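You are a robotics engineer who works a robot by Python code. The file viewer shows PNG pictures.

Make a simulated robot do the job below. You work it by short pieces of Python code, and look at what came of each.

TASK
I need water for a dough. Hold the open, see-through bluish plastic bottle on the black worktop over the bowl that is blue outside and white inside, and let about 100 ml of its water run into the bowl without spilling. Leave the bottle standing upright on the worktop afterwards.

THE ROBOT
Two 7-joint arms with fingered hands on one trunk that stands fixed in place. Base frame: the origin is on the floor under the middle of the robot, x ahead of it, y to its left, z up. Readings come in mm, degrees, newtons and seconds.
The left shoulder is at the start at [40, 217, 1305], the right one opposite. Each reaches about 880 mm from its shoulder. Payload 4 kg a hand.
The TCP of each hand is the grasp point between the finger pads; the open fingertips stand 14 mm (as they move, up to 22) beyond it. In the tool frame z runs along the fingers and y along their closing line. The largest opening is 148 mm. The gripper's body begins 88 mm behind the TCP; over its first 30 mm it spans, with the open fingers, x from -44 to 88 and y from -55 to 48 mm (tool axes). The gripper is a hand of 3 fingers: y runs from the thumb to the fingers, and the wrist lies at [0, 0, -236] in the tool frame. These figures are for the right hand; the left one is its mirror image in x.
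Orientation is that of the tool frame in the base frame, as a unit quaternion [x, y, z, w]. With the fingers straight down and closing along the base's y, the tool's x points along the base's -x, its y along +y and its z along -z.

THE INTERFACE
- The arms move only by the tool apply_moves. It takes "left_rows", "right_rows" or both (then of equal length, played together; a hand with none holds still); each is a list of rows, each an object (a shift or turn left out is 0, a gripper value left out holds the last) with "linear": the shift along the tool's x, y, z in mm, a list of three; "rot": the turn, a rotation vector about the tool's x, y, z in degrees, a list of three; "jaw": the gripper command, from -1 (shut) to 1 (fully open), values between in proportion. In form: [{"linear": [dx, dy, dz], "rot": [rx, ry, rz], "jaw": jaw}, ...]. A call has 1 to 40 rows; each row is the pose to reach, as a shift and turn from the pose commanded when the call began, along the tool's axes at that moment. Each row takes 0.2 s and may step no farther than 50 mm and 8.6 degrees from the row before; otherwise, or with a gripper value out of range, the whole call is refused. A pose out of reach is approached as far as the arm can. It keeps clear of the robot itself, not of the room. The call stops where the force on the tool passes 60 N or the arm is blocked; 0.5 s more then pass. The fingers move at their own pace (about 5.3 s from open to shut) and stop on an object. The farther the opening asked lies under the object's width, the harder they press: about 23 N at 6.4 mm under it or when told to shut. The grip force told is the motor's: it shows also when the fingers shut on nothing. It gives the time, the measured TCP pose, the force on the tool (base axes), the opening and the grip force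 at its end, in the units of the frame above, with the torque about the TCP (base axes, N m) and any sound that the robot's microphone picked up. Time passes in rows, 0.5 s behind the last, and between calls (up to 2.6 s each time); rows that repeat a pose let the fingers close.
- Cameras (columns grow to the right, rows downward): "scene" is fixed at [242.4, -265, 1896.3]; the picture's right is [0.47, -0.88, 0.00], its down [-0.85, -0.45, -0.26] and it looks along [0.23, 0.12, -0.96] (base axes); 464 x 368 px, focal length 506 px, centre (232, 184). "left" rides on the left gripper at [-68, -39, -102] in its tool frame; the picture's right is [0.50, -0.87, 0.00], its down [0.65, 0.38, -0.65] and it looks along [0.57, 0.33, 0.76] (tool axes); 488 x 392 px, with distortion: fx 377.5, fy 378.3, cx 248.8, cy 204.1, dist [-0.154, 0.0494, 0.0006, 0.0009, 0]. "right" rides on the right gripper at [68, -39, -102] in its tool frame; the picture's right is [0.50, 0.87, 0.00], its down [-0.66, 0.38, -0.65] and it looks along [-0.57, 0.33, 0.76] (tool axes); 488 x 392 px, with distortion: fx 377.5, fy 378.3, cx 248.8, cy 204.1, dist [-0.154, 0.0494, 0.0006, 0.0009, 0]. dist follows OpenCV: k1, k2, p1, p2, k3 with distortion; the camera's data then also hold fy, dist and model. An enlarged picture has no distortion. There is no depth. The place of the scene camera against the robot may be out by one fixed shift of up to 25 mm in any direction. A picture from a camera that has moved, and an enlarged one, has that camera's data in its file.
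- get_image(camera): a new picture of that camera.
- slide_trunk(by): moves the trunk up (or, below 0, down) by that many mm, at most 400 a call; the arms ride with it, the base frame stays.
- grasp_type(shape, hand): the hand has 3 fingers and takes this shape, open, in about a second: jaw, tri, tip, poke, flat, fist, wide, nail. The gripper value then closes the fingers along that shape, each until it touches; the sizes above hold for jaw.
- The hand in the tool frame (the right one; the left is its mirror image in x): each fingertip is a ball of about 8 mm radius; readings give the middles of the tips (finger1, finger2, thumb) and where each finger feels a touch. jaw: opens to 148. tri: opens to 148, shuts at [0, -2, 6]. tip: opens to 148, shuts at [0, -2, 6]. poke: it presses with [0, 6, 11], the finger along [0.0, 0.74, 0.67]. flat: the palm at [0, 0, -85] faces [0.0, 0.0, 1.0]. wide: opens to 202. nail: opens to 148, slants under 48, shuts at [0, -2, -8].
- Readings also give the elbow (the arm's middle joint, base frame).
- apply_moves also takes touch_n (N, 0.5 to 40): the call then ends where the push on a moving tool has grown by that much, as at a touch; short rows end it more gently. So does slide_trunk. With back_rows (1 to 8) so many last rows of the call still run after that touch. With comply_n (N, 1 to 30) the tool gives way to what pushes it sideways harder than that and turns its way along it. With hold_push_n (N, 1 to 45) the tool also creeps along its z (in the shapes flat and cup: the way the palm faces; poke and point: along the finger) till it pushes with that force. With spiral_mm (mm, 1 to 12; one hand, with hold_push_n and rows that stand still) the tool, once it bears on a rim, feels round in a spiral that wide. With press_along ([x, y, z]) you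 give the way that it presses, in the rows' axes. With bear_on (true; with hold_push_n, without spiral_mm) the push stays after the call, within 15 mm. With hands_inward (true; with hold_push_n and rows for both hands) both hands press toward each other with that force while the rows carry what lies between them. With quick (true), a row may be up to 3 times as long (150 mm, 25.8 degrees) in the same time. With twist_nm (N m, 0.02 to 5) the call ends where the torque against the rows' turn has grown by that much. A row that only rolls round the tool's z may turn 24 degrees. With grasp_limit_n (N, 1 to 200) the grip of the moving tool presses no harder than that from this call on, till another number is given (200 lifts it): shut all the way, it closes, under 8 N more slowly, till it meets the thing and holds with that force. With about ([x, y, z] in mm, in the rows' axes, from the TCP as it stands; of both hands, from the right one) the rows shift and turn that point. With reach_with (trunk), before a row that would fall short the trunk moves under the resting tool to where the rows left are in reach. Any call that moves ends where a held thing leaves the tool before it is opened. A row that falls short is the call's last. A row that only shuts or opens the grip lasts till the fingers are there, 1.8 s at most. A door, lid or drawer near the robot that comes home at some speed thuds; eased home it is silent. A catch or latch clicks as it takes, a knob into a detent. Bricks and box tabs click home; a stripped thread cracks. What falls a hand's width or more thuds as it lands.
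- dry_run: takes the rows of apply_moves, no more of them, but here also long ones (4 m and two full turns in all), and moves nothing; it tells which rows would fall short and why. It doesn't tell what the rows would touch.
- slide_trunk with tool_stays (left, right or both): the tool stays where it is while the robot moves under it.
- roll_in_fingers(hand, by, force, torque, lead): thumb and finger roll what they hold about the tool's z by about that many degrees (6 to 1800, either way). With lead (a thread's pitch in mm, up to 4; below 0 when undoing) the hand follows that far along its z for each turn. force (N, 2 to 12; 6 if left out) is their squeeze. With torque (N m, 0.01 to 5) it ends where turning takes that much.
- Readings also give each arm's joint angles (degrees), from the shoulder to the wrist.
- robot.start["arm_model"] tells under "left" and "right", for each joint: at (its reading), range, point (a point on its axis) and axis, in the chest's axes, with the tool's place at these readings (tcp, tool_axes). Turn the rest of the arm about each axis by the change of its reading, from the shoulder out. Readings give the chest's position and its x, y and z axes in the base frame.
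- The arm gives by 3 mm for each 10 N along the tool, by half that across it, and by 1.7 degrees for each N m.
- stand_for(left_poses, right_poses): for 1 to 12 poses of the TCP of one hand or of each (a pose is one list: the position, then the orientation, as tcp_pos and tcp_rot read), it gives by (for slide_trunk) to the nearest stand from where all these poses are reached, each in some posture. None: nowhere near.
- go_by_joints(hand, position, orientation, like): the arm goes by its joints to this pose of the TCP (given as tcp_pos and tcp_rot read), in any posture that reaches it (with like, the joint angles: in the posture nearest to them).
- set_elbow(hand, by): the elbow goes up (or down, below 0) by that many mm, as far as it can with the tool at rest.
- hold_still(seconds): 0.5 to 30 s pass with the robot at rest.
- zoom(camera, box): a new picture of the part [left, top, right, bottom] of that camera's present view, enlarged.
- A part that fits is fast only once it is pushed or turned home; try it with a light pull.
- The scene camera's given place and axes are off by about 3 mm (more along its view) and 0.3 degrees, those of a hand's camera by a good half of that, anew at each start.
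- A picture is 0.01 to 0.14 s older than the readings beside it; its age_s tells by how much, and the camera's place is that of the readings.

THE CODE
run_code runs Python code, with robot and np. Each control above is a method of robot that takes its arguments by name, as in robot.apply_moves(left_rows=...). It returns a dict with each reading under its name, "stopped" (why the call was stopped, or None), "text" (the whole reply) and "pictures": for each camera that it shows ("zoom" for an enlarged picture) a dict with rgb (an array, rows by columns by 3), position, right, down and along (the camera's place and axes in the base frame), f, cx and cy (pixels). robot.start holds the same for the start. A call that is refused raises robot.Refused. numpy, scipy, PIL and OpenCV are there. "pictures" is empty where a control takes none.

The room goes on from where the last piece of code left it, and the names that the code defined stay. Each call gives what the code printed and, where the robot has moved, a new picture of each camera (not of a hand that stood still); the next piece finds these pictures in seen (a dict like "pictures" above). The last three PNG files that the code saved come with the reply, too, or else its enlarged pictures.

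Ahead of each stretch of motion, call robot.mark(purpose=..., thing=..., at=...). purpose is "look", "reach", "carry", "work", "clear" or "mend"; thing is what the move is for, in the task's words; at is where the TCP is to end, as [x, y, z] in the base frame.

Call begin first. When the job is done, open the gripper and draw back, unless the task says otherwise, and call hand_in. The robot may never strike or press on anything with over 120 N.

Request:
begin()

```text
The code runs in /workdir/runs/start0.
t: 0.0
left_tcp_pos: [446.9, 70.8, 1237.8]
left_tcp_rot: [-0.001, 1.0, 0.0, 0.0]
left_contact_force: [1.0, 0.8, -0.2]
left_wrist_torque: [-0.01, 0.01, 0.0]
left_grip_width: 147.9
left_grasp_force: 0.0
left_shape: jaw
left_fingertips: [[-71.1, 40.9, 6.5], [70.4, 41.7, 6.1], [-0.1, -82.3, 5.9]]
left_joint angles: [110.6, 23.6, -86.6, 101.1, -110.4, 120.5, -51.7]
left_elbow: [364.0, 335.3, 1431.0]
right_tcp_pos: [351.4, -285.9, 1282.4]
right_tcp_rot: [0.001, 1.0, 0.001, 0.001]
right_contact_force: [0.0, 0.4, -0.2]
right_wrist_torque: [-0.01, -0.02, 0.01]
right_grip_width: 147.9
right_grasp_force: 0.1
right_shape: jaw
right_fingertips: [[71.0, 40.9, 6.4], [-70.5, 41.7, 6.1], [-0.5, -81.7, 5.5]]
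right_joint angles: [-19.4, 130.9, 40.6, 120.4, -80.4, 98.9, 108.9]
right_elbow: [147.6, -480.6, 1536.7]
trunk travel left (down, up): [-475.0, 31.0]
chest position: [5.8, -2.9, 1304.8]
chest axes: [[1.0, 0.0, -0.0039], [0.0, 1.0, 0.001], [0.0039, -0.001, 1.0]]
at 0 s; pictures: scene, right, left
```

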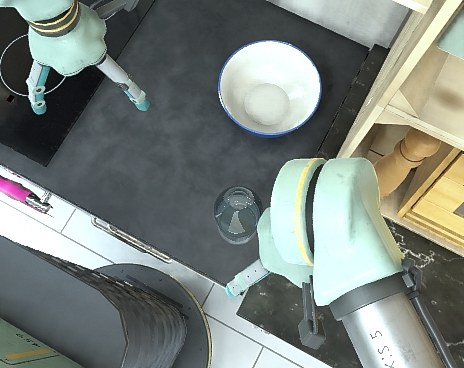

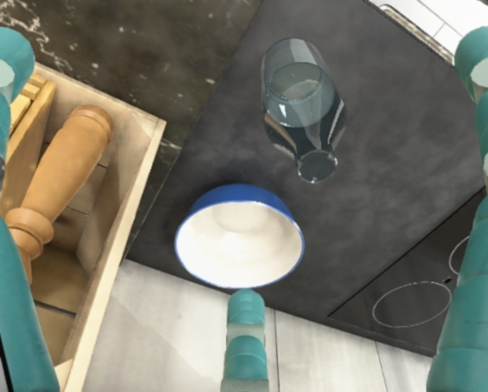

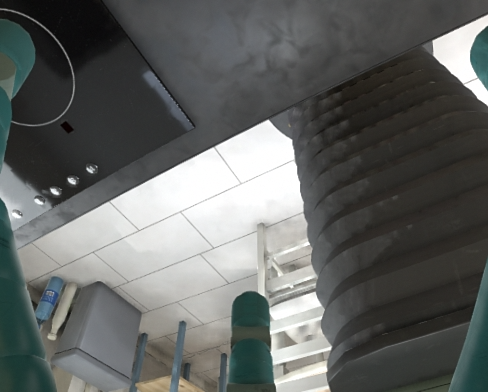

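```python
import json
s=robot.start
print(s.keys())
for k,p in s['pictures'].items():
    print(k,{kk:(vv if kk!='rgb' else vv.shape) for kk,vv in p.items()})
print(s['arm_model'])
from PIL import Image
z1=robot.zoom(camera='scene',box=[195,170,285,260])
z2=robot.zoom(camera='right',box=[225,20,385,200])
z3=robot.zoom(camera='scene',box=[205,25,335,150])
for z in (z1,z2,z3):
    print({kk:(vv if kk!='rgb' else vv.shape) for kk,vv in z['pictures']['zoom'].items()})
```

```text
dict_keys(['stopped', 'text', 't', 'left_tcp_pos', 'left_tcp_rot', 'left_contact_force', 'left_wrist_torque', 'left_grip_width', 'left_grasp_force', 'left_shape', 'left_fingertips', 'left_joint angles', 'left_elbow', 'right_tcp_pos', 'right_tcp_rot', 'right_contact_force', 'right_wrist_torque', 'right_grip_width', 'right_grasp_force', 'right_shape', 'right_fingertips', 'right_joint angles', 'right_elbow', 'trunk travel left (down, up)', 'chest position', 'chest axes', 'pictures', 'arm_model'])
scene {'position': array([ 242.4, -265. , 1896.3]), 'right': array([ 0.469 , -0.8832,  0.    ]), 'down': array([-0.8523, -0.4526, -0.2622]), 'along': array([ 0.2315,  0.123 , -0.965 ]), 'f': 505.5, 'cx': 232.0, 'cy': 184.0, 'age_s': 0.056, 'rgb': (368, 464, 3)}
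right {'position': array([ 283.1, -324.5, 1382.8]), 'right': array([-0.4985,  0.8668,  0.0017]), 'down': array([0.6553, 0.3756, 0.6554]), 'along': array([ 0.5675,  0.3278, -0.7553]), 'f': 377.5, 'cx': 248.8, 'cy': 204.1, 'fy': 378.3, 'dist': array([-0.154 ,  0.0494,  0.0006,  0.0009,  0.    ]), 'model': 'radial', 'age_s': 0.032, 'rgb': (392, 488, 3)}
left {'position': array([ 514.2,   30.4, 1340.8]), 'right': array([-4.976e-01, -8.674e-01, -3.000e-04]), 'down': array([-0.6562,  0.3763,  0.6541]), 'along': array([-0.5672,  0.3258, -0.7564]), 'f': 377.5, 'cx': 248.8, 'cy': 204.1, 'fy': 378.3, 'dist': array([-0.154 ,  0.0494,  0.0006,  0.0009,  0.    ]), 'model': 'radial', 'age_s': 0.056, 'rgb': (392, 488, 3)}
{'left': {'at': [110.58, 23.64, -86.56, 101.07, -110.42, 120.47, -51.67], 'range': [[-66.0, 170.0], [-23.0, 147.0], [-147.0, 147.0], [2.0, 144.0], [-164.0, 164.0], [-164.0, 164.0], [-172.0, 172.0]], 'point': [[34.9, 147.7, 0.8], [34.9, 217.8, 0.8], [128.8, 261.8, 36.4], [358.3, 336.9, 125.4], [401.8, 256.8, 148.0], [436.1, 72.8, 173.1], [436.5, 72.7, 118.2]], 'axis': [[0.0, -1.0, 0.001], [-0.3552, 0.0009, 0.9348], [-0.8564, -0.4013, -0.325], [0.3771, -0.0559, -0.9245], [-0.1818, 0.9743, -0.1331], [0.5321, 0.6813, 0.5027], [-0.007, 0.0018, 1.0]], 'slides': [False, False, False, False, False, False, False], 'tcp': [437.7, 72.4, -62.5], 'tool_axes': [[-1.0, -0.0021, -0.007], [-0.0021, 1.0, -0.0018], [0.007, -0.0018, -1.0]]}, 'right': {'at': [-19.45, 130.87, 40.55, 120.36, -80.37, 98.86, 108.93], 'range': [[-66.0, 170.0], [-23.0, 147.0], [-147.0, 147.0], [2.0, 144.0], [-164.0, 164.0], [-164.0, 164.0], [-172.0, 172.0]], 'point': [[34.9, -145.2, 1.1], [34.9, -215.3, 1.2], [58.5, -298.1, 69.0], [140.0, -478.5, 233.5], [216.8, -425.0, 241.4], [339.5, -283.5, 217.2], [340.0, -283.5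, 162.2]], 'axis': [[0.0, -1.0, 0.001], [-0.9442, 0.0003, 0.3293], [0.2155, -0.7556, 0.6186], [-0.4247, 0.4979, 0.7561], [0.6498, 0.7492, -0.1284], [-0.2747, 0.8198, -0.5025], [0.0093, 0.0003, -1.0]], 'slides': [False, False, False, False, False, False, False], 'tcp': [341.7, -283.4, -18.5], 'tool_axes': [[-1.0, 0.0018, -0.0093], [0.0018, 1.0, 0.0003], [0.0093, 0.0003, -1.0]]}}
{'position': array([ 242.4, -265. , 1896.3]), 'right': array([ 0.469 , -0.8832,  0.    ]), 'down': array([-0.8523, -0.4526, -0.2622]), 'along': array([ 0.2315,  0.123 , -0.965 ]), 'f': 2067.1, 'cx': 199.3, 'cy': 57.2, 'age_s': 0.056, 'rgb': (368, 464, 3)}
{'position': array([ 283.1, -324.5, 1382.8]), 'right': array([-0.4985,  0.8668,  0.0017]), 'down': array([0.6553, 0.3756, 0.6554]), 'along': array([ 0.5675,  0.3278, -0.7553]), 'f': 776.6, 'cx': 121.3, 'cy': 400.0, 'age_s': 0.032, 'rgb': (392, 488, 3)}
{'position': array([ 242.4, -265. , 1896.3]), 'right': array([ 0.469 , -0.8832,  0.    ]), 'down': array([-0.8523, -0.4526, -0.2622]), 'along': array([ 0.2315,  0.123 , -0.965 ]), 'f': 1488.3, 'cx': 120.1, 'cy': 468.1, 'age_s': 0.056, 'rgb': (368, 464, 3)}
at 0 s; pictures: 002_zoom.png, 003_zoom.png, 004_zoom.png
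```

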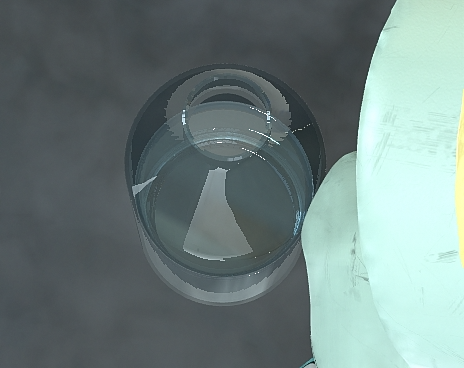

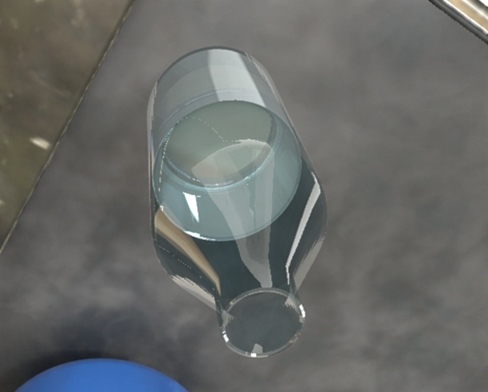

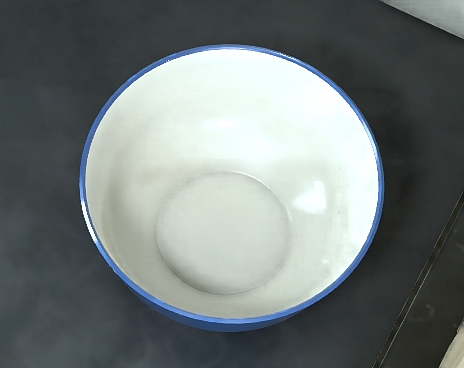

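```python
import cv2
from scipy.spatial.transform import Rotation as R
from scipy.optimize import least_squares
def camM(p):
    M=np.array([p['right'],p['down'],p['along']],float)
    u,_,vt=np.linalg.svd(M); return u@vt
def ray(p,u,v):
    if 'dist' in p:
        K=np.array([[p['f'],0,p['cx']],[0,p.get('fy',p['f']),p['cy']],[0,0,1]])
        x,y=cv2.undistortPoints(np.array([[[u,v]]],float),K,np.array(p['dist'],float))[0,0]
    else:
        x,y=(u-p['cx'])/p['f'],(v-p['cy'])/p['f']
    d=camM(p).T@np.array([x,y,1.]); return np.array(p['position'],float),d/np.linalg.norm(d)
def proj(p,P):
    P=np.atleast_2d(np.array(P,float)); c=(P-p['position'])@camM(p).T
    if 'dist' in p:
        K=np.array([[p['f'],0,p['cx']],[0,p.get('fy',p['f']),p['cy']],[0,0,1]])
        return cv2.projectPoints(c,np.zeros(3),np.zeros(3),K,np.array(p['dist'],float))[0][:,0]
    return np.c_[p['cx']+p['f']*c[:,0]/c[:,2],p['cy']+p['f']*c[:,1]/c[:,2]]
def tri(*rs):
    A=np.zeros((3,3));b=np.zeros(3)
    for o,d in rs:
        M=np.eye(3)-np.outer(d,d);A+=M;b+=M@o
    P=np.linalg.solve(A,b)
    return P,[np.linalg.norm(np.cross(P-o,d)) for o,d in rs]
def atz(p,u,v,z):
    o,d=ray(p,u,v);return o+d*(z-o[2])/d[2]
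def up(p,name,k=2,gamma=1.0):
    im=p['rgb'].astype(float)/255
    im=(im**gamma*255).astype(np.uint8)
    Image.fromarray(cv2.resize(im,None,fx=k,fy=k,interpolation=cv2.INTER_CUBIC)).save(name)
Z1,Z2,Z3=[z['pictures']['zoom'] for z in (z1,z2,z3)]
S0=s['pictures']['scene'];R0=s['pictures']['right'];L0=s['pictures']['left']
print('mouth',tri(ray(Z1,226,120),ray(Z2,262,323)))
print('hob corner',tri(ray(S0,47,167),ray(L0,195,127)))
print('wall corner',tri(ray(S0,370,48),ray(R0,126,258)))
Z4=robot.zoom(camera='right',box=[160,170,320,300])['pictures']['zoom']
up(Z1,'a.png',2,0.7);up(Z2,'b.png',2);up(Z4,'c.png',2)
```

```text
mouth (array([ 408.43795922, -188.31780985, 1133.38626562]), [np.float64(0.048122234232195644), np.float64(0.048122234232156856)])
hob corner (array([334.90343654, 216.36483333, 897.84569297]), [np.float64(0.42026311992930937), np.float64(0.4202631199293211)])
wall corner (array([ 905.03954797, -257.22594275,  887.92213865]), [np.float64(3.80592546036501), np.float64(3.8059254603648975)])
at 0 s; pictures: a.png, b.png, c.png
```

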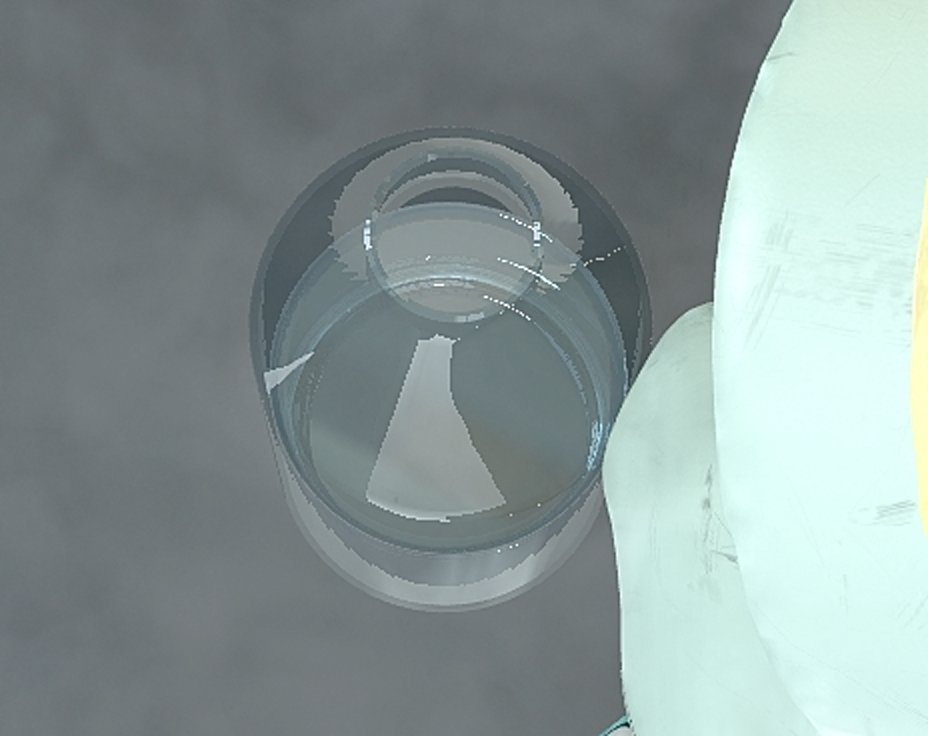

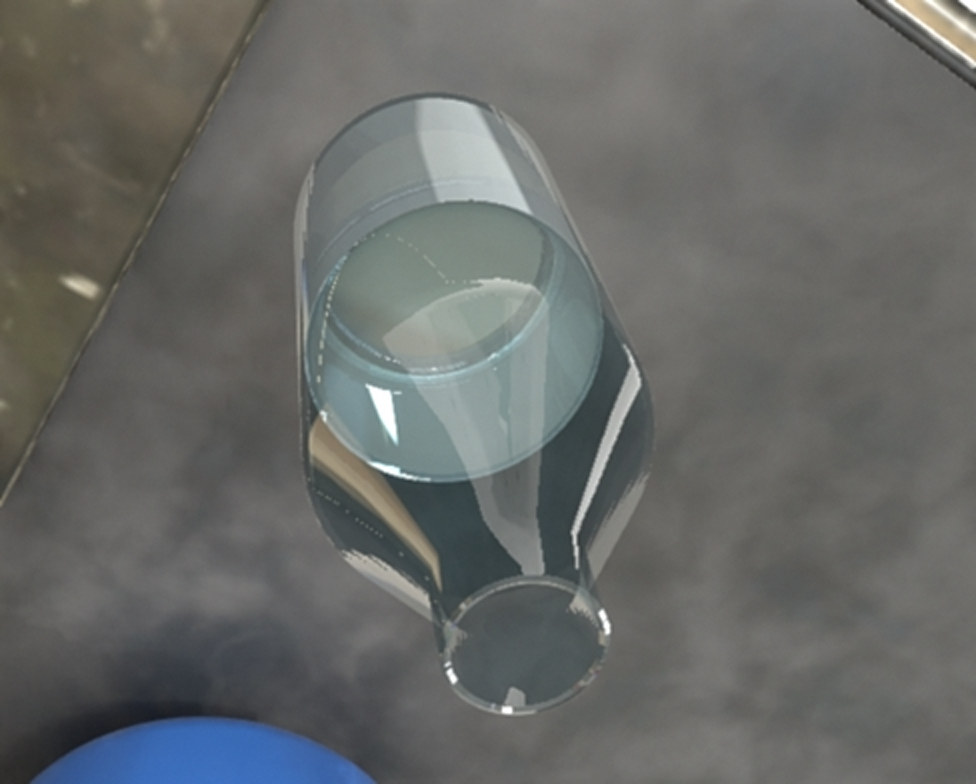

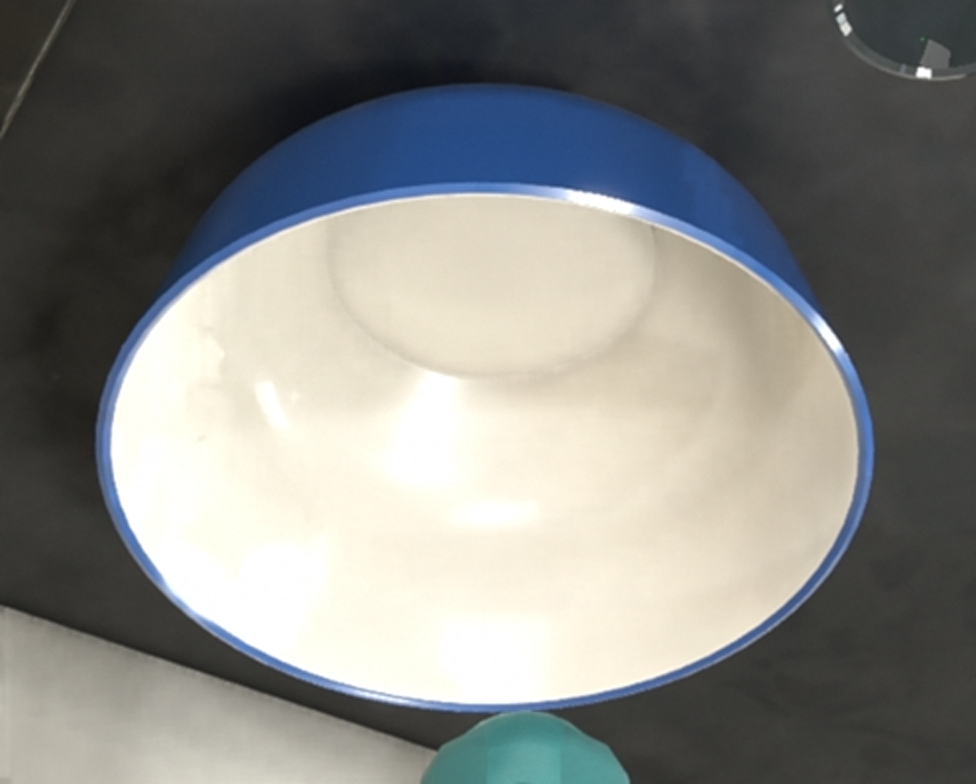

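```python
def tips(r,h):
    Rm=R.from_quat(r[h+'_tcp_rot']);return np.array(r[h+'_tcp_pos'])+Rm.apply(np.array(r[h+'_fingertips']))
for h in('left','right'): print(h,tips(s,h).round(1),proj(S0,tips(s,h)).round(1))
def circ_res(p,pts,c,r,k=2):
    out=[]
    for u,v in pts:
        P=atz(p,(u+.5)/k-.5,(v+.5)/k-.5,c[2]); out.append(np.hypot(*(P[:2]-c[:2]))-r)
    return out
def fitc(obs,x0):
    f=lambda x:np.concatenate([circ_res(p,pts,x[:3],x[3],k) for p,pts,k in obs])
    o=least_squares(f,x0);return o.x.round(1),np.abs(o.fun).max().round(2)
print('mouth',fitc([(Z1,[(365,235),(543,235),(453,150),(453,323)],2),(Z2,[(443,655),(611,630),(530,575),(515,714),(585,686),(465,602)],2)],[408,-188,1133,16]))
print('water',fitc([(Z1,[(270,378),(628,378),(450,202),(450,552)],2),(Z2,[(307,355),(603,320),(465,200),(440,482),(560,425),(350,240)],2)],[408,-188,1000,36]))
print('base',fitc([(Z1,[(445,611),(300,530),(360,587),(540,580),(585,530)],2),(Z2,[(430,92),(350,122),(312,170),(490,105)],2)],[408,-188,900,36]))
print('bowl',fitc([(Z3,[(79,182),(384,186),(230,44),(232,324)],1),(Z4,[(96,450),(874,450),(480,182),(480,713)],2)],[650,-188,980,90]))
print('bowlbot',fitc([(Z3,[(156,230),(290,232),(223,171),(224,294)],1),(Z4,[(328,250),(657,255),(490,377)],2)],[650,-188,900,40]))
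Z5=robot.zoom(camera='scene',box=[15,50,165,130])['pictures']['zoom']
Z6=robot.zoom(camera='scene',box=[205,255,285,315])['pictures']['zoom']
def draw(p,Ps,name,k=2,gamma=1,lines=False):
    im=((p['rgb']/255.)**gamma*255).astype(np.uint8)
    im=cv2.resize(im,None,fx=k,fy=k,interpolation=cv2.INTER_CUBIC).copy()
    for u,v in proj(p,Ps):
        if abs(u)<1e4 and abs(v)<1e4: cv2.circle(im,(int(round((u+.5)*k-.5)),int(round((v+.5)*k-.5))),1 if lines else 3,(255,0,0),-1)
    Image.fromarray(im).save(name)
draw(Z5,tips(s,'left'),'a.png');draw(Z6,tips(s,'right'),'b.png');up(S0,'c.png',3,0.8)
```

```text
left [[ 517.9  111.8 1231.3]
 [ 376.4  112.4 1231.7]
 [ 447.2  -11.5 1231.9]] [[ 95.1  28.7]
 [ 41.8 106.1]
 [142.2 103.2]]
right [[ 280.5 -244.8 1275.9]
 [ 422.  -244.3 1276.5]
 [ 351.7 -367.6 1276.7]] [[232.1 284.3]
 [283.9 184.1]
 [349.5 279.8]]
mouth (array([ 409.1, -187.8, 1132.4,   16.7]), np.float64(0.74))
water (array([ 410.3, -187.6,  995.5,   39.4]), np.float64(1.65))
base (array([ 408.6, -188.5,  916.7,   38.9]), np.float64(0.48))
bowl (array([ 670.9, -119.8,  986.6,  101.7]), np.float64(2.3))
bowlbot (array([ 671.1, -119.4,  902.4,   48. ]), np.float64(2.36))
at 0 s; pictures: a.png, b.png, c.png
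```

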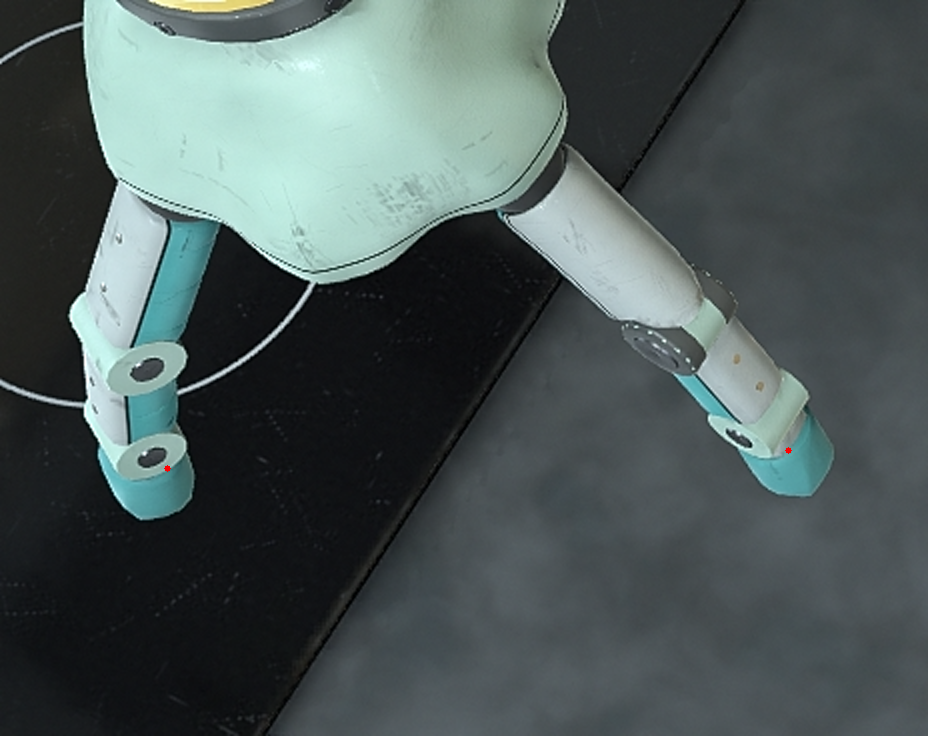

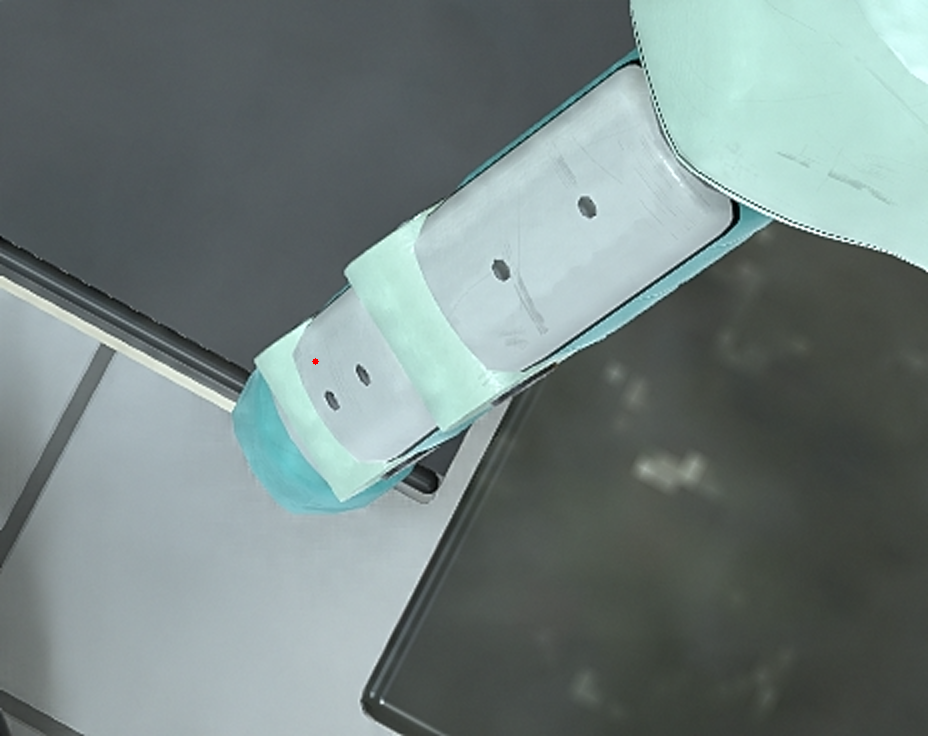

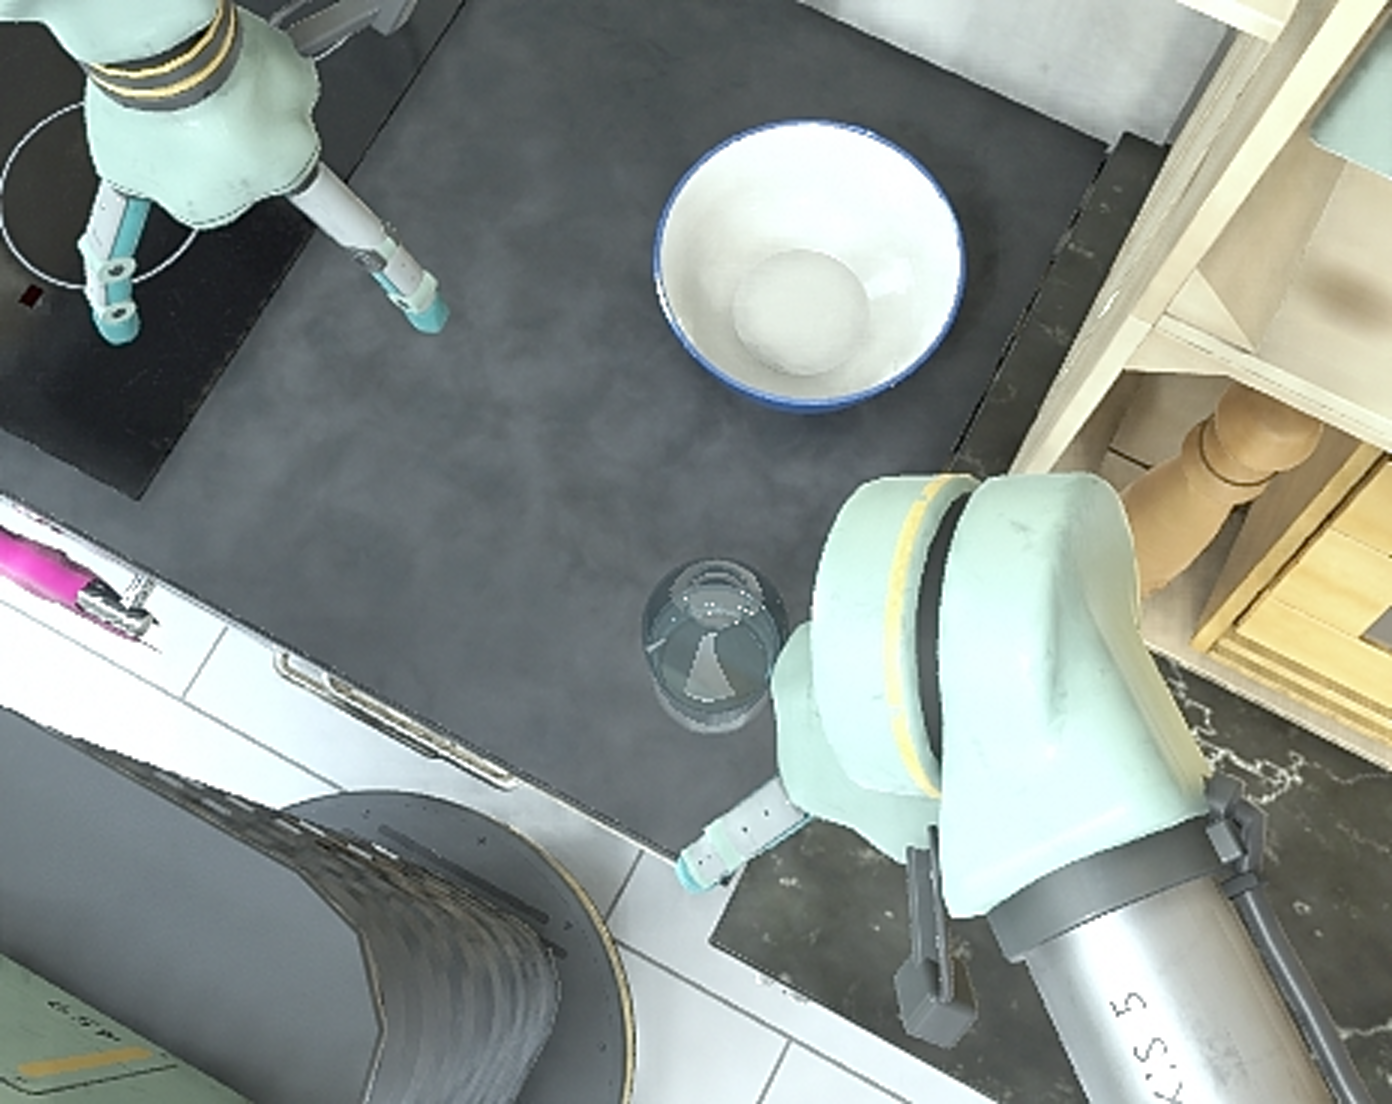

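```python
Z7=robot.zoom(camera='scene',box=[0,80,110,190])['pictures']['zoom']
Z8=robot.zoom(camera='left',box=[40,60,220,200])['pictures']['zoom']
Z9=robot.zoom(camera='right',box=[100,0,300,160])['pictures']['zoom']
up(Z7,'a.png',2,.6);up(Z8,'b.png',2,.7);up(Z9,'c.png',2,.8)
```

```text
at 0 s; pictures: a.png, b.png, c.png
```

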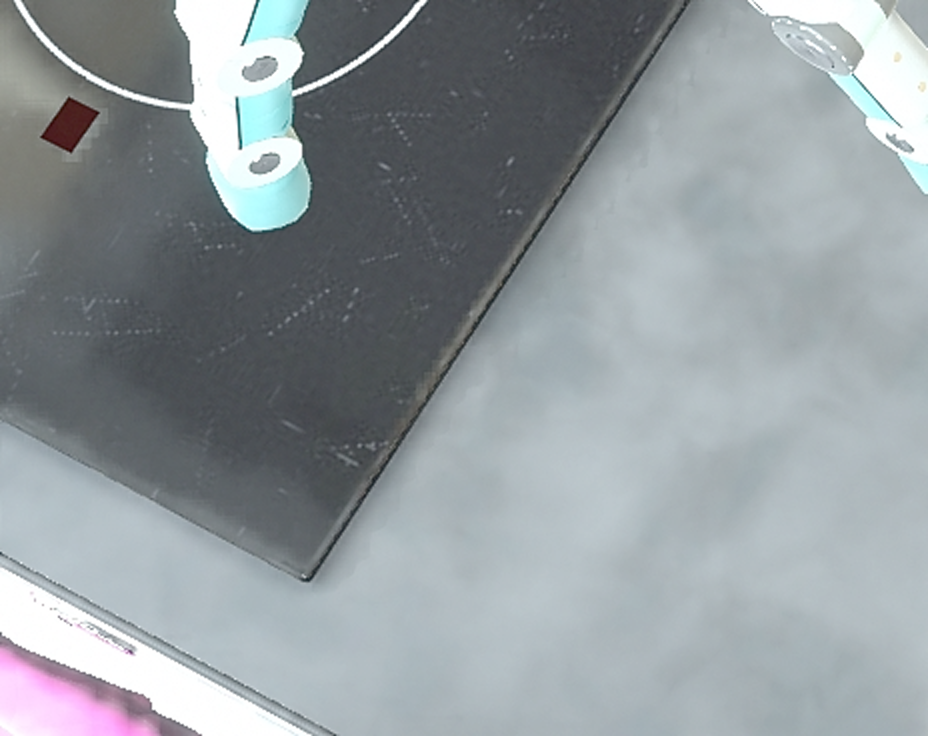

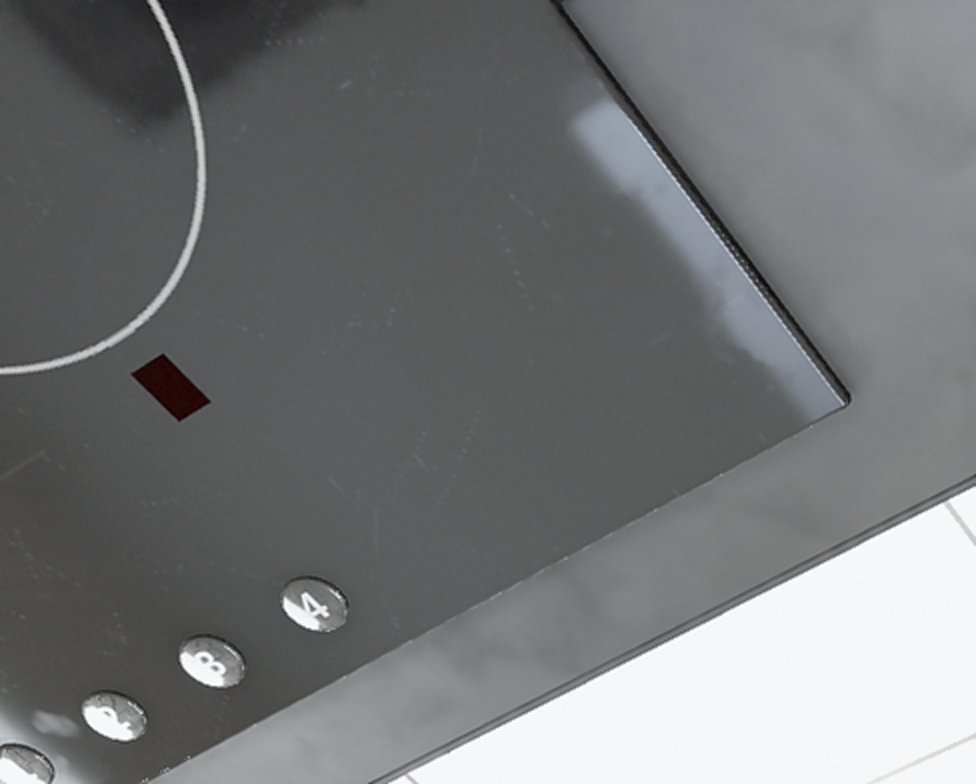

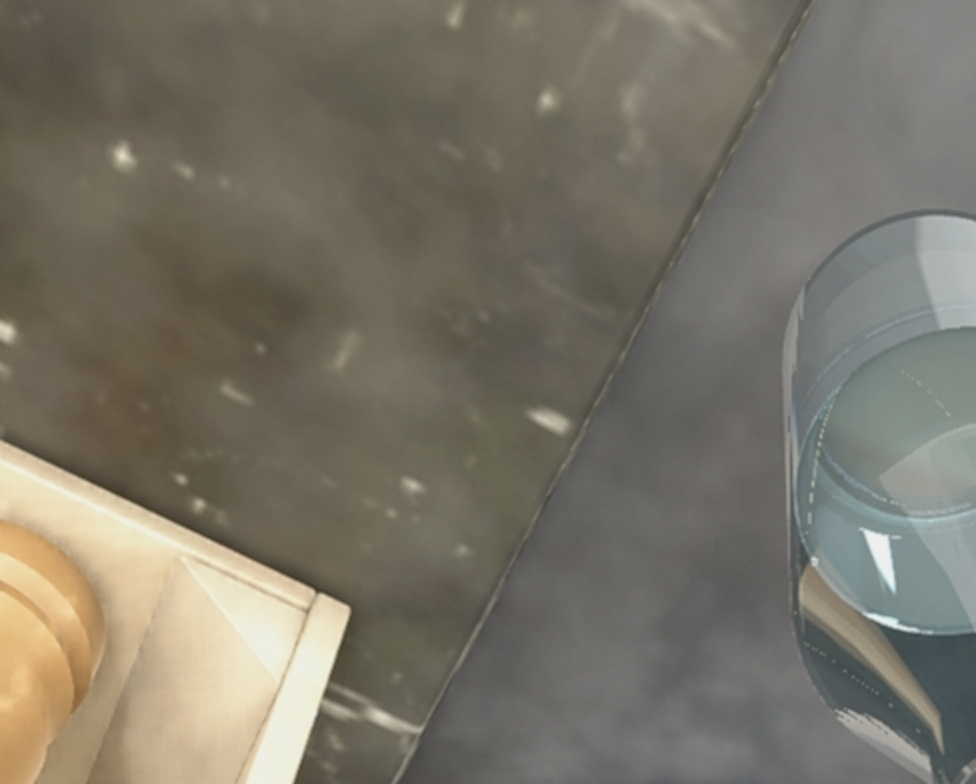

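```python
def adj(p,dt,dr):
    q=dict(p);Rm=R.from_rotvec(np.radians(dr))
    q['position']=p['position']+dt
    for k in('right','down','along'):q[k]=Rm.apply(p[k])
    return q
# bowl inner edge contours
def contour_white(p,thr=150):
    g=p['rgb'].astype(int); m=((g[...,0]>thr*0.8)&(g[...,2]-g[...,0]<25)).astype(np.uint8)
    cs,_=cv2.findContours(m,cv2.RETR_EXTERNAL,cv2.CHAIN_APPROX_NONE);c=max(cs,key=cv2.contourArea)[:,0].astype(float)
    return c
def blue_ring(p):
    g=p['rgb'].astype(int); return (g[...,2]-g[...,0]>35)
c3=contour_white(Z3)[::25];c4=contour_white(Z4,200)[::25]
print(cv2.fitEllipse(c3.astype(np.float32)),cv2.fitEllipse(c4.astype(np.float32)))
h=lambda u,v:np.array([(u+.5)/2-.5,(v+.5)/2-.5])
def res(x):
    ds,rs,dr,rr,dl,rl=x[:18].reshape(6,3)
    A=lambda p:adj(p,ds,rs);B=lambda p:adj(p,dr,rr);C=lambda p:adj(p,dl,rl)
    bx,by,zm,rm,zw,rw,zb,rb,ox,oy,oz,orr,zh,h1x,h1y,h2x,h2y,zbb,rbb=x[18:]
    r=[ds/12,rs/.25,dr/1.5,rr/.15,dl/1.5,rl/.15]
    r+=[np.array(circ_res(A(Z1),[(365,235),(543,235),(453,150),(453,323)],[bx,by,zm],rm))/.5,np.array(circ_res(B(Z2),[(443,655),(611,630),(530,575),(515,714),(585,686),(465,602)],[bx,by,zm],rm))/.5]
    r+=[np.array(circ_res(A(Z1),[(270,378),(628,378),(450,202),(450,552)],[bx,by,zw],rw))/.7,np.array(circ_res(B(Z2),[(307,355),(603,320),(465,200),(440,482),(560,425),(350,240)],[bx,by,zw],rw))/.7]
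    r+=[np.array(circ_res(A(Z1),[(445,611),(300,530),(360,587),(540,580),(585,530)],[bx,by,zb],rb))/.7,np.array(circ_res(B(Z2),[(430,92),(350,122),(312,170),(490,105)],[bx,by,zb],rb))/.7]
    r+=[np.array(circ_res(A(Z3),c3,[ox,oy,oz],orr,1))/1.5,np.array(circ_res(B(Z4),c4,[ox,oy,oz],orr,1))/1.5]
    r+=[np.array(circ_res(A(Z3),[(156,230),(290,232),(223,171),(224,294)],[ox,oy,zbb],rbb,1))/1.5,np.array(circ_res(B(Z4),[(328,250),(657,255),(490,377)],[ox,oy,zbb],rbb))/1.5]
    r+=[(proj(A(Z7),[h1x,h1y,zh])[0]-h(70,125))/1,(proj(C(Z8),[h1x,h1y,zh])[0]-h(171,387))/1]
    r+=[(proj(A(Z7),[h2x,h2y,zh])[0]-h(306,577))/1,(proj(C(Z8),[h2x,h2y,zh])[0]-h(845,403))/1]
    r+=[(proj(A(Z5),tips(s,'left')[1])[0]-h(148,480))/6,(proj(A(Z5),tips(s,'left')[2])[0]-h(795,460))/6,(proj(A(Z6),tips(s,'right')[0])[0]-h(320,435))/12]
    return np.concatenate(r)
x0=np.r_[np.zeros(18),409,-188,1132,16,995,39,905,39,671,-120,986,98,905,450,280,335,216,902,48]
o=least_squares(res,x0,loss='soft_l1')
print(o.x[:18].reshape(6,3).round(2));print(o.x[18:].round(1),o.cost)
cov=np.linalg.inv(o.jac.T@o.jac);print(np.sqrt(np.diag(cov)).round(1))
print(res(o.x)[-14:].round(1))
```

```text
((231.39218139648438, 183.2414093017578), (267.469482421875, 291.76617431640625), 94.61782836914062) ((242.03280639648438, 223.19154357910156), (255.77415466308594, 373.1044921875), 90.71862030029297)
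[[ 7.72  3.74 -6.16]
 [-0.08  0.3  -0.01]
 [ 1.82  0.08  0.14]
 [-0.    0.02 -0.09]
 [-0.4   0.63  0.12]
 [ 0.05  0.04  0.01]]
[ 412.7 -185.7 1128.7   16.8  991.9   39.4  907.5   39.8  670.2 -120.1
  987.9   96.7  903.9  426.9  364.7  336.4  216.   904.8   47.7] 12.466272864327955
[2.8 2.5 4.  0.1 0.2 0.2 1.8 1.4 1.5 0.1 0.1 0.2 1.5 1.5 1.5 0.1 0.1 0.1
 1.7 1.4 3.5 0.2 5.2 0.5 7.6 0.9 3.4 1.7 4.7 0.8 5.1 1.6 4.3 1.8 3.  5.7
 0.8]
[ 0.  -0.3  0.2  0.1  0.1  0.3 -0.2  0.   0.6 -0.3 -1.  -0.2 -0.  -1.1]
at 0 s; pictures: none, as the robot has not moved
```

```python
cal=o.x[:18].reshape(6,3).copy()
A=lambda p:adj(p,cal[0],cal[1]);B=lambda p:adj(p,cal[2],cal[3])
bc=np.array([412.7,-185.7]);oc=np.array([670.2,-120.1])
def ring(c,z,r,n=90):
    t=np.linspace(0,2*np.pi,n,endpoint=False);return np.c_[c[0]+r*np.cos(t),c[1]+r*np.sin(t),np.full(n,z)]
# shoulder circle
print(fitc([(A(Z1),[(249,320),(652,325),(450,126),(305,188),(595,188)],2),(B(Z2),[(655,430),(645,480),(306,490),(335,545)],2)],[412,-186,1060,40]))
print(fitc([(A(Z1),[(249,320),(652,325),(450,126),(305,188),(595,188)],2)],[412,-186,1060,40]))
for z in (1040,1050,1060,1070):
    print(z,np.round(circ_res(A(Z1),[(249,320),(652,325),(450,126),(305,188),(595,188)],[*bc,z],0),1),np.round(circ_res(B(Z2),[(655,430),(645,480),(306,490),(335,545)],[*bc,z],0),1))
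P=np.vstack([ring(bc,z,r) for z,r in[(902,40),(1055,40),(1108,16.8),(1128.7,16.8)]])
Z2b=robot.zoom(camera='right',box=[250,90,360,190])['pictures']['zoom']
draw(B(Z2),P,'a.png',2,.8,True);draw(A(Z1),P,'b.png',2,.7,True);up(Z2b,'c.png',2,.8)
print('shelf corner',atz(B(R0),165,121,905),atz(B(R0),165,121,960),'shelf back',atz(A(S0),389,48,905))
print('front edge',atz(A(S0),0,164,900),atz(A(S0),225,285,900),'marble corner',atz(A(S0),237,314,905))
```

```text
(array([ 413.3, -185.5, 1047.9,   41.9]), np.float64(0.18))
(array([ 250.1, -261.3, 1890.1,    0. ]), np.float64(0.0))
1040 [42.2 42.5 44.7 43.6 43.9] [43.6 45.2 43.3 45.1]
1050 [41.7 41.9 42.1 41.7 41.8] [41.1 41.1 42.1 41.7]
1060 [41.4 41.4 39.5 39.9 39.8] [39.4 37.6 41.7 39. ]
1070 [41.1 41.  36.8 38.1 37.8] [38.6 35.  42.  37. ]
shelf corner [ 567.58202674 -299.2292187   905.        ] [ 535.05420558 -302.12838687  960.        ] shelf back [ 910.65607039 -295.10056215  905.        ]
front edge [296.87096438 303.40103362 900.        ] [ 298.2399296  -219.00602799  900.        ] marble corner [ 261.20092534 -264.61227995  905.        ]
at 0 s; pictures: a.png, b.png, c.png
```

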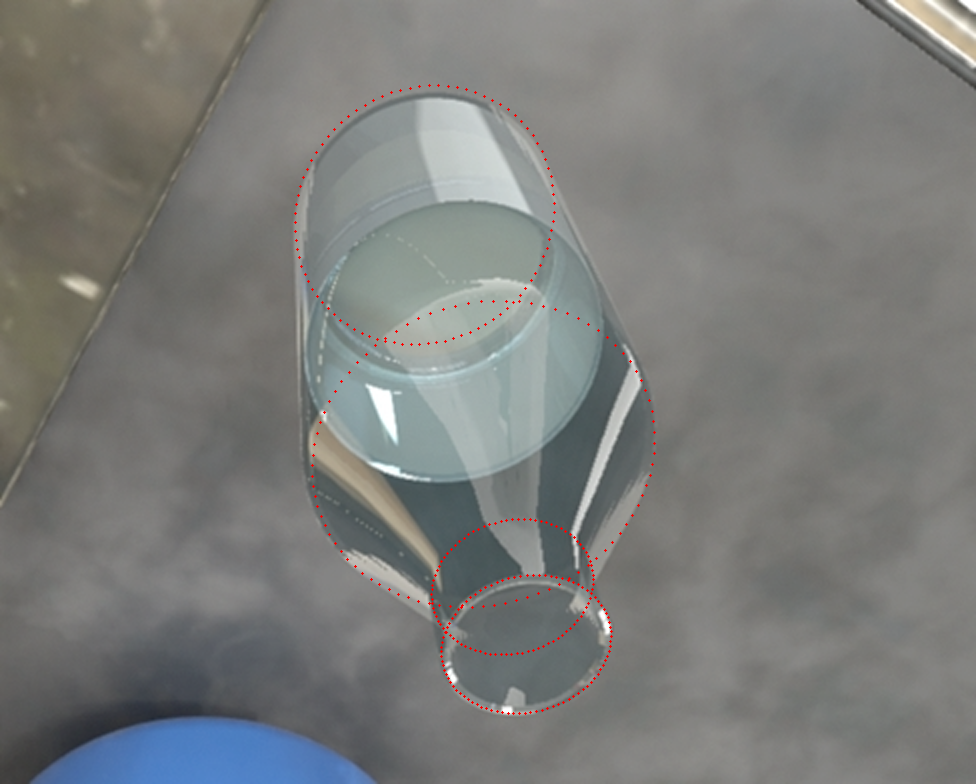

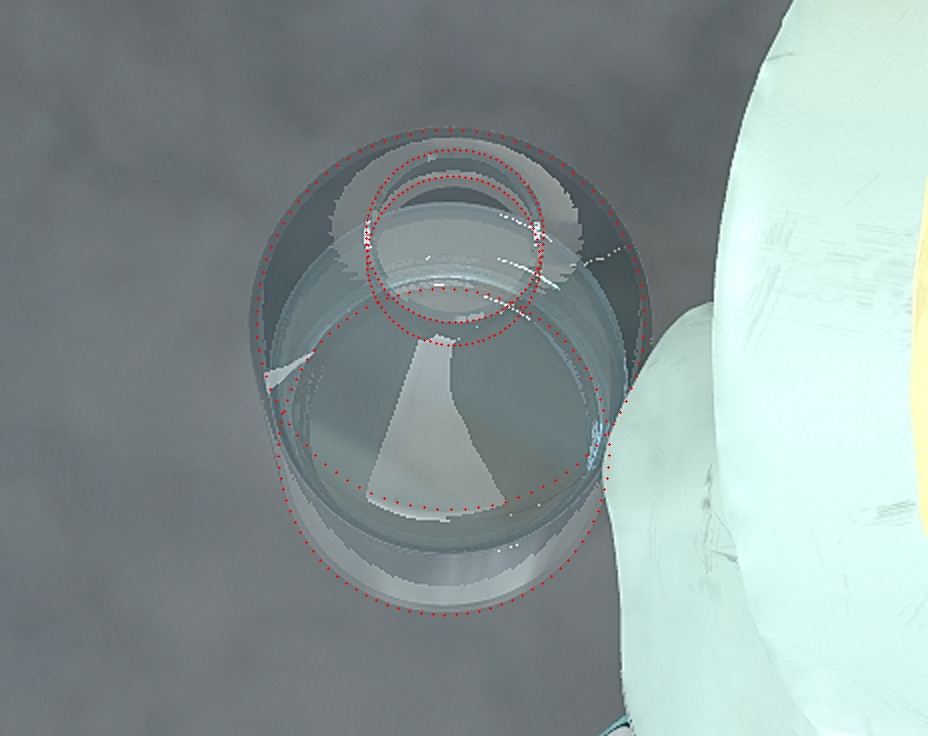

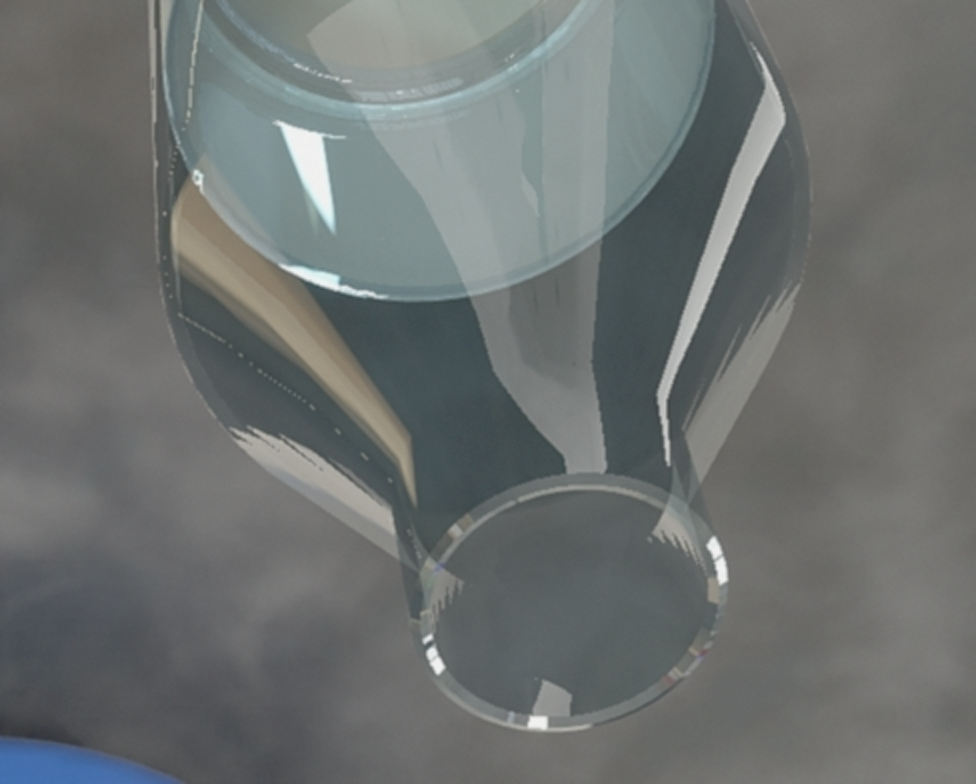

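```python
def atx(p,u,v,x):
    o_,d=ray(p,u,v);return o_+d*(x-o_[0])/d[0]
Rl=R.from_quat(s['left_tcp_rot']);pl=np.array(s['left_tcp_pos'])
for n,(u,v),x in[('base',(530,180),447),('j2',(660,348),436),('j3',(738,436),437),('tip',(795,460),447),('end',(810,492),447)]:
    print(n,Rl.inv().apply(atx(A(Z5),*h(u,v),x)-pl).round(1))
def Rside(phi,tilt=0,hand='left',pitch=0):
    f=np.radians(phi);z=np.array([np.cos(f),np.sin(f),0]);x=np.array([0,0,-1. if hand=='left' else 1.]);y=np.cross(z,x)
    return R.from_matrix(np.c_[x,y,z])*R.from_rotvec([0,0,np.radians(tilt)])
def rows_from(p0,R0_,poses,jaws=None):
    out=[]
    for i,(p,Rr) in enumerate(poses):
        d={'linear':R0_.inv().apply(np.array(p,float)-p0).tolist(),'rot':np.degrees((R0_.inv()*Rr).as_rotvec()).tolist()}
        if jaws is not None and jaws[i] is not None:d['jaw']=float(jaws[i])
        out.append(d)
    return out
for phi in(-40,-50,-60,-70,-80):
    Rg=Rside(phi);pg=np.r_[bc,986]-Rg.apply([0,-17,0]);pre=pg-Rg.apply([0,0,90])+[0,0,20]
    poses=[(pre,Rg),(pg,Rg),(pg+[0,0,60],Rg),([520,20,1060],Rside(-25)),([640,60,1050],Rside(-10,40)),([660,50,1040],Rside(0,90))]
    r=robot.dry_run(left_rows=rows_from(pl,Rl,poses))
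    print(phi,pg.round(),r['text'])
print(Rside(0,90).apply([-1,0,0]))
Z10=robot.zoom(camera='scene',box=[85,40,165,120])['pictures']['zoom'];up(Z10,'a.png',2)
```

```text
base [ -0.  -42.7 -87.9]
j2 [ 11.  -73.2 -61.7]
j3 [ 10.1 -83.7 -27.1]
tip [  0.1 -86.1   3. ]
end [  0.1 -86.7  20.6]
-40 [ 424. -173.  986.] left hand would fall short: row 1, 2, 3, 4, 5, 6 (row 1: joint 4, 5 at its end (1 is at the shoulder); short by 162.0 mm and 50.0 degrees; another posture of the arm reaches the last pose; with reach_with the robot looks for a place from which the rows are in reach)
left fingertips at the last pose, as now bent (base frame): [[665.0, -21.0, 1082.0], [665.0, 121.0, 1082.0], [665.0, 50.0, 959.0]]
-50 [ 426. -175.  986.] left hand would fall short: row 1, 2, 3, 4, 5, 6 (row 1: joint 4, 5 at its end (1 is at the shoulder); short by 157.0 mm and 52.0 degrees; another posture of the arm reaches the last pose; with reach_with the robot looks for a place from which the rows are in reach)
left fingertips at the last pose, as now bent (base frame): [[665.0, -21.0, 1082.0], [665.0, 121.0, 1082.0], [665.0, 50.0, 959.0]]
-60 [ 427. -177.  986.] left hand would fall short: row 1, 2, 3, 4, 5, 6 (row 1: joint 4, 5 at its end (1 is at the shoulder); short by 149.0 mm and 53.0 degrees; another posture of the arm reaches the last pose; with reach_with the robot looks for a place from which the rows are in reach)
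left fingertips at the last pose, as now bent (base frame): [[665.0, -21.0, 1082.0], [665.0, 121.0, 1082.0], [665.0, 50.0, 959.0]]
-70 [ 429. -180.  986.] left hand would fall short: row 1, 2, 3, 4, 5, 6 (row 1: joint 5 at its end (1 is at the shoulder); short by 135.0 mm and 51.0 degrees; another posture of the arm reaches the last pose; with reach_with the robot looks for a place from which the rows are in reach)
left fingertips at the last pose, as now bent (base frame): [[665.0, -21.0, 1082.0], [665.0, 121.0, 1082.0], [665.0, 50.0, 959.0]]
-80 [ 429. -183.  986.] left hand would fall short: row 4, 5, 6 (row 4: the arm would meet the robot's body; short by 38.0 mm and 11.0 degrees; another posture of the arm reaches the last pose; with reach_with the robot looks for a place from which the rows are in reach)
left fingertips at the last pose, as now bent (base frame): [[665.0, -21.0, 1082.0], [665.0, 121.0, 1082.0], [665.0, 50.0, 959.0]]
[ 0.00000000e+00 -1.00000000e+00  3.33066907e-16]
at 0 s; pictures: scene, a.png
```

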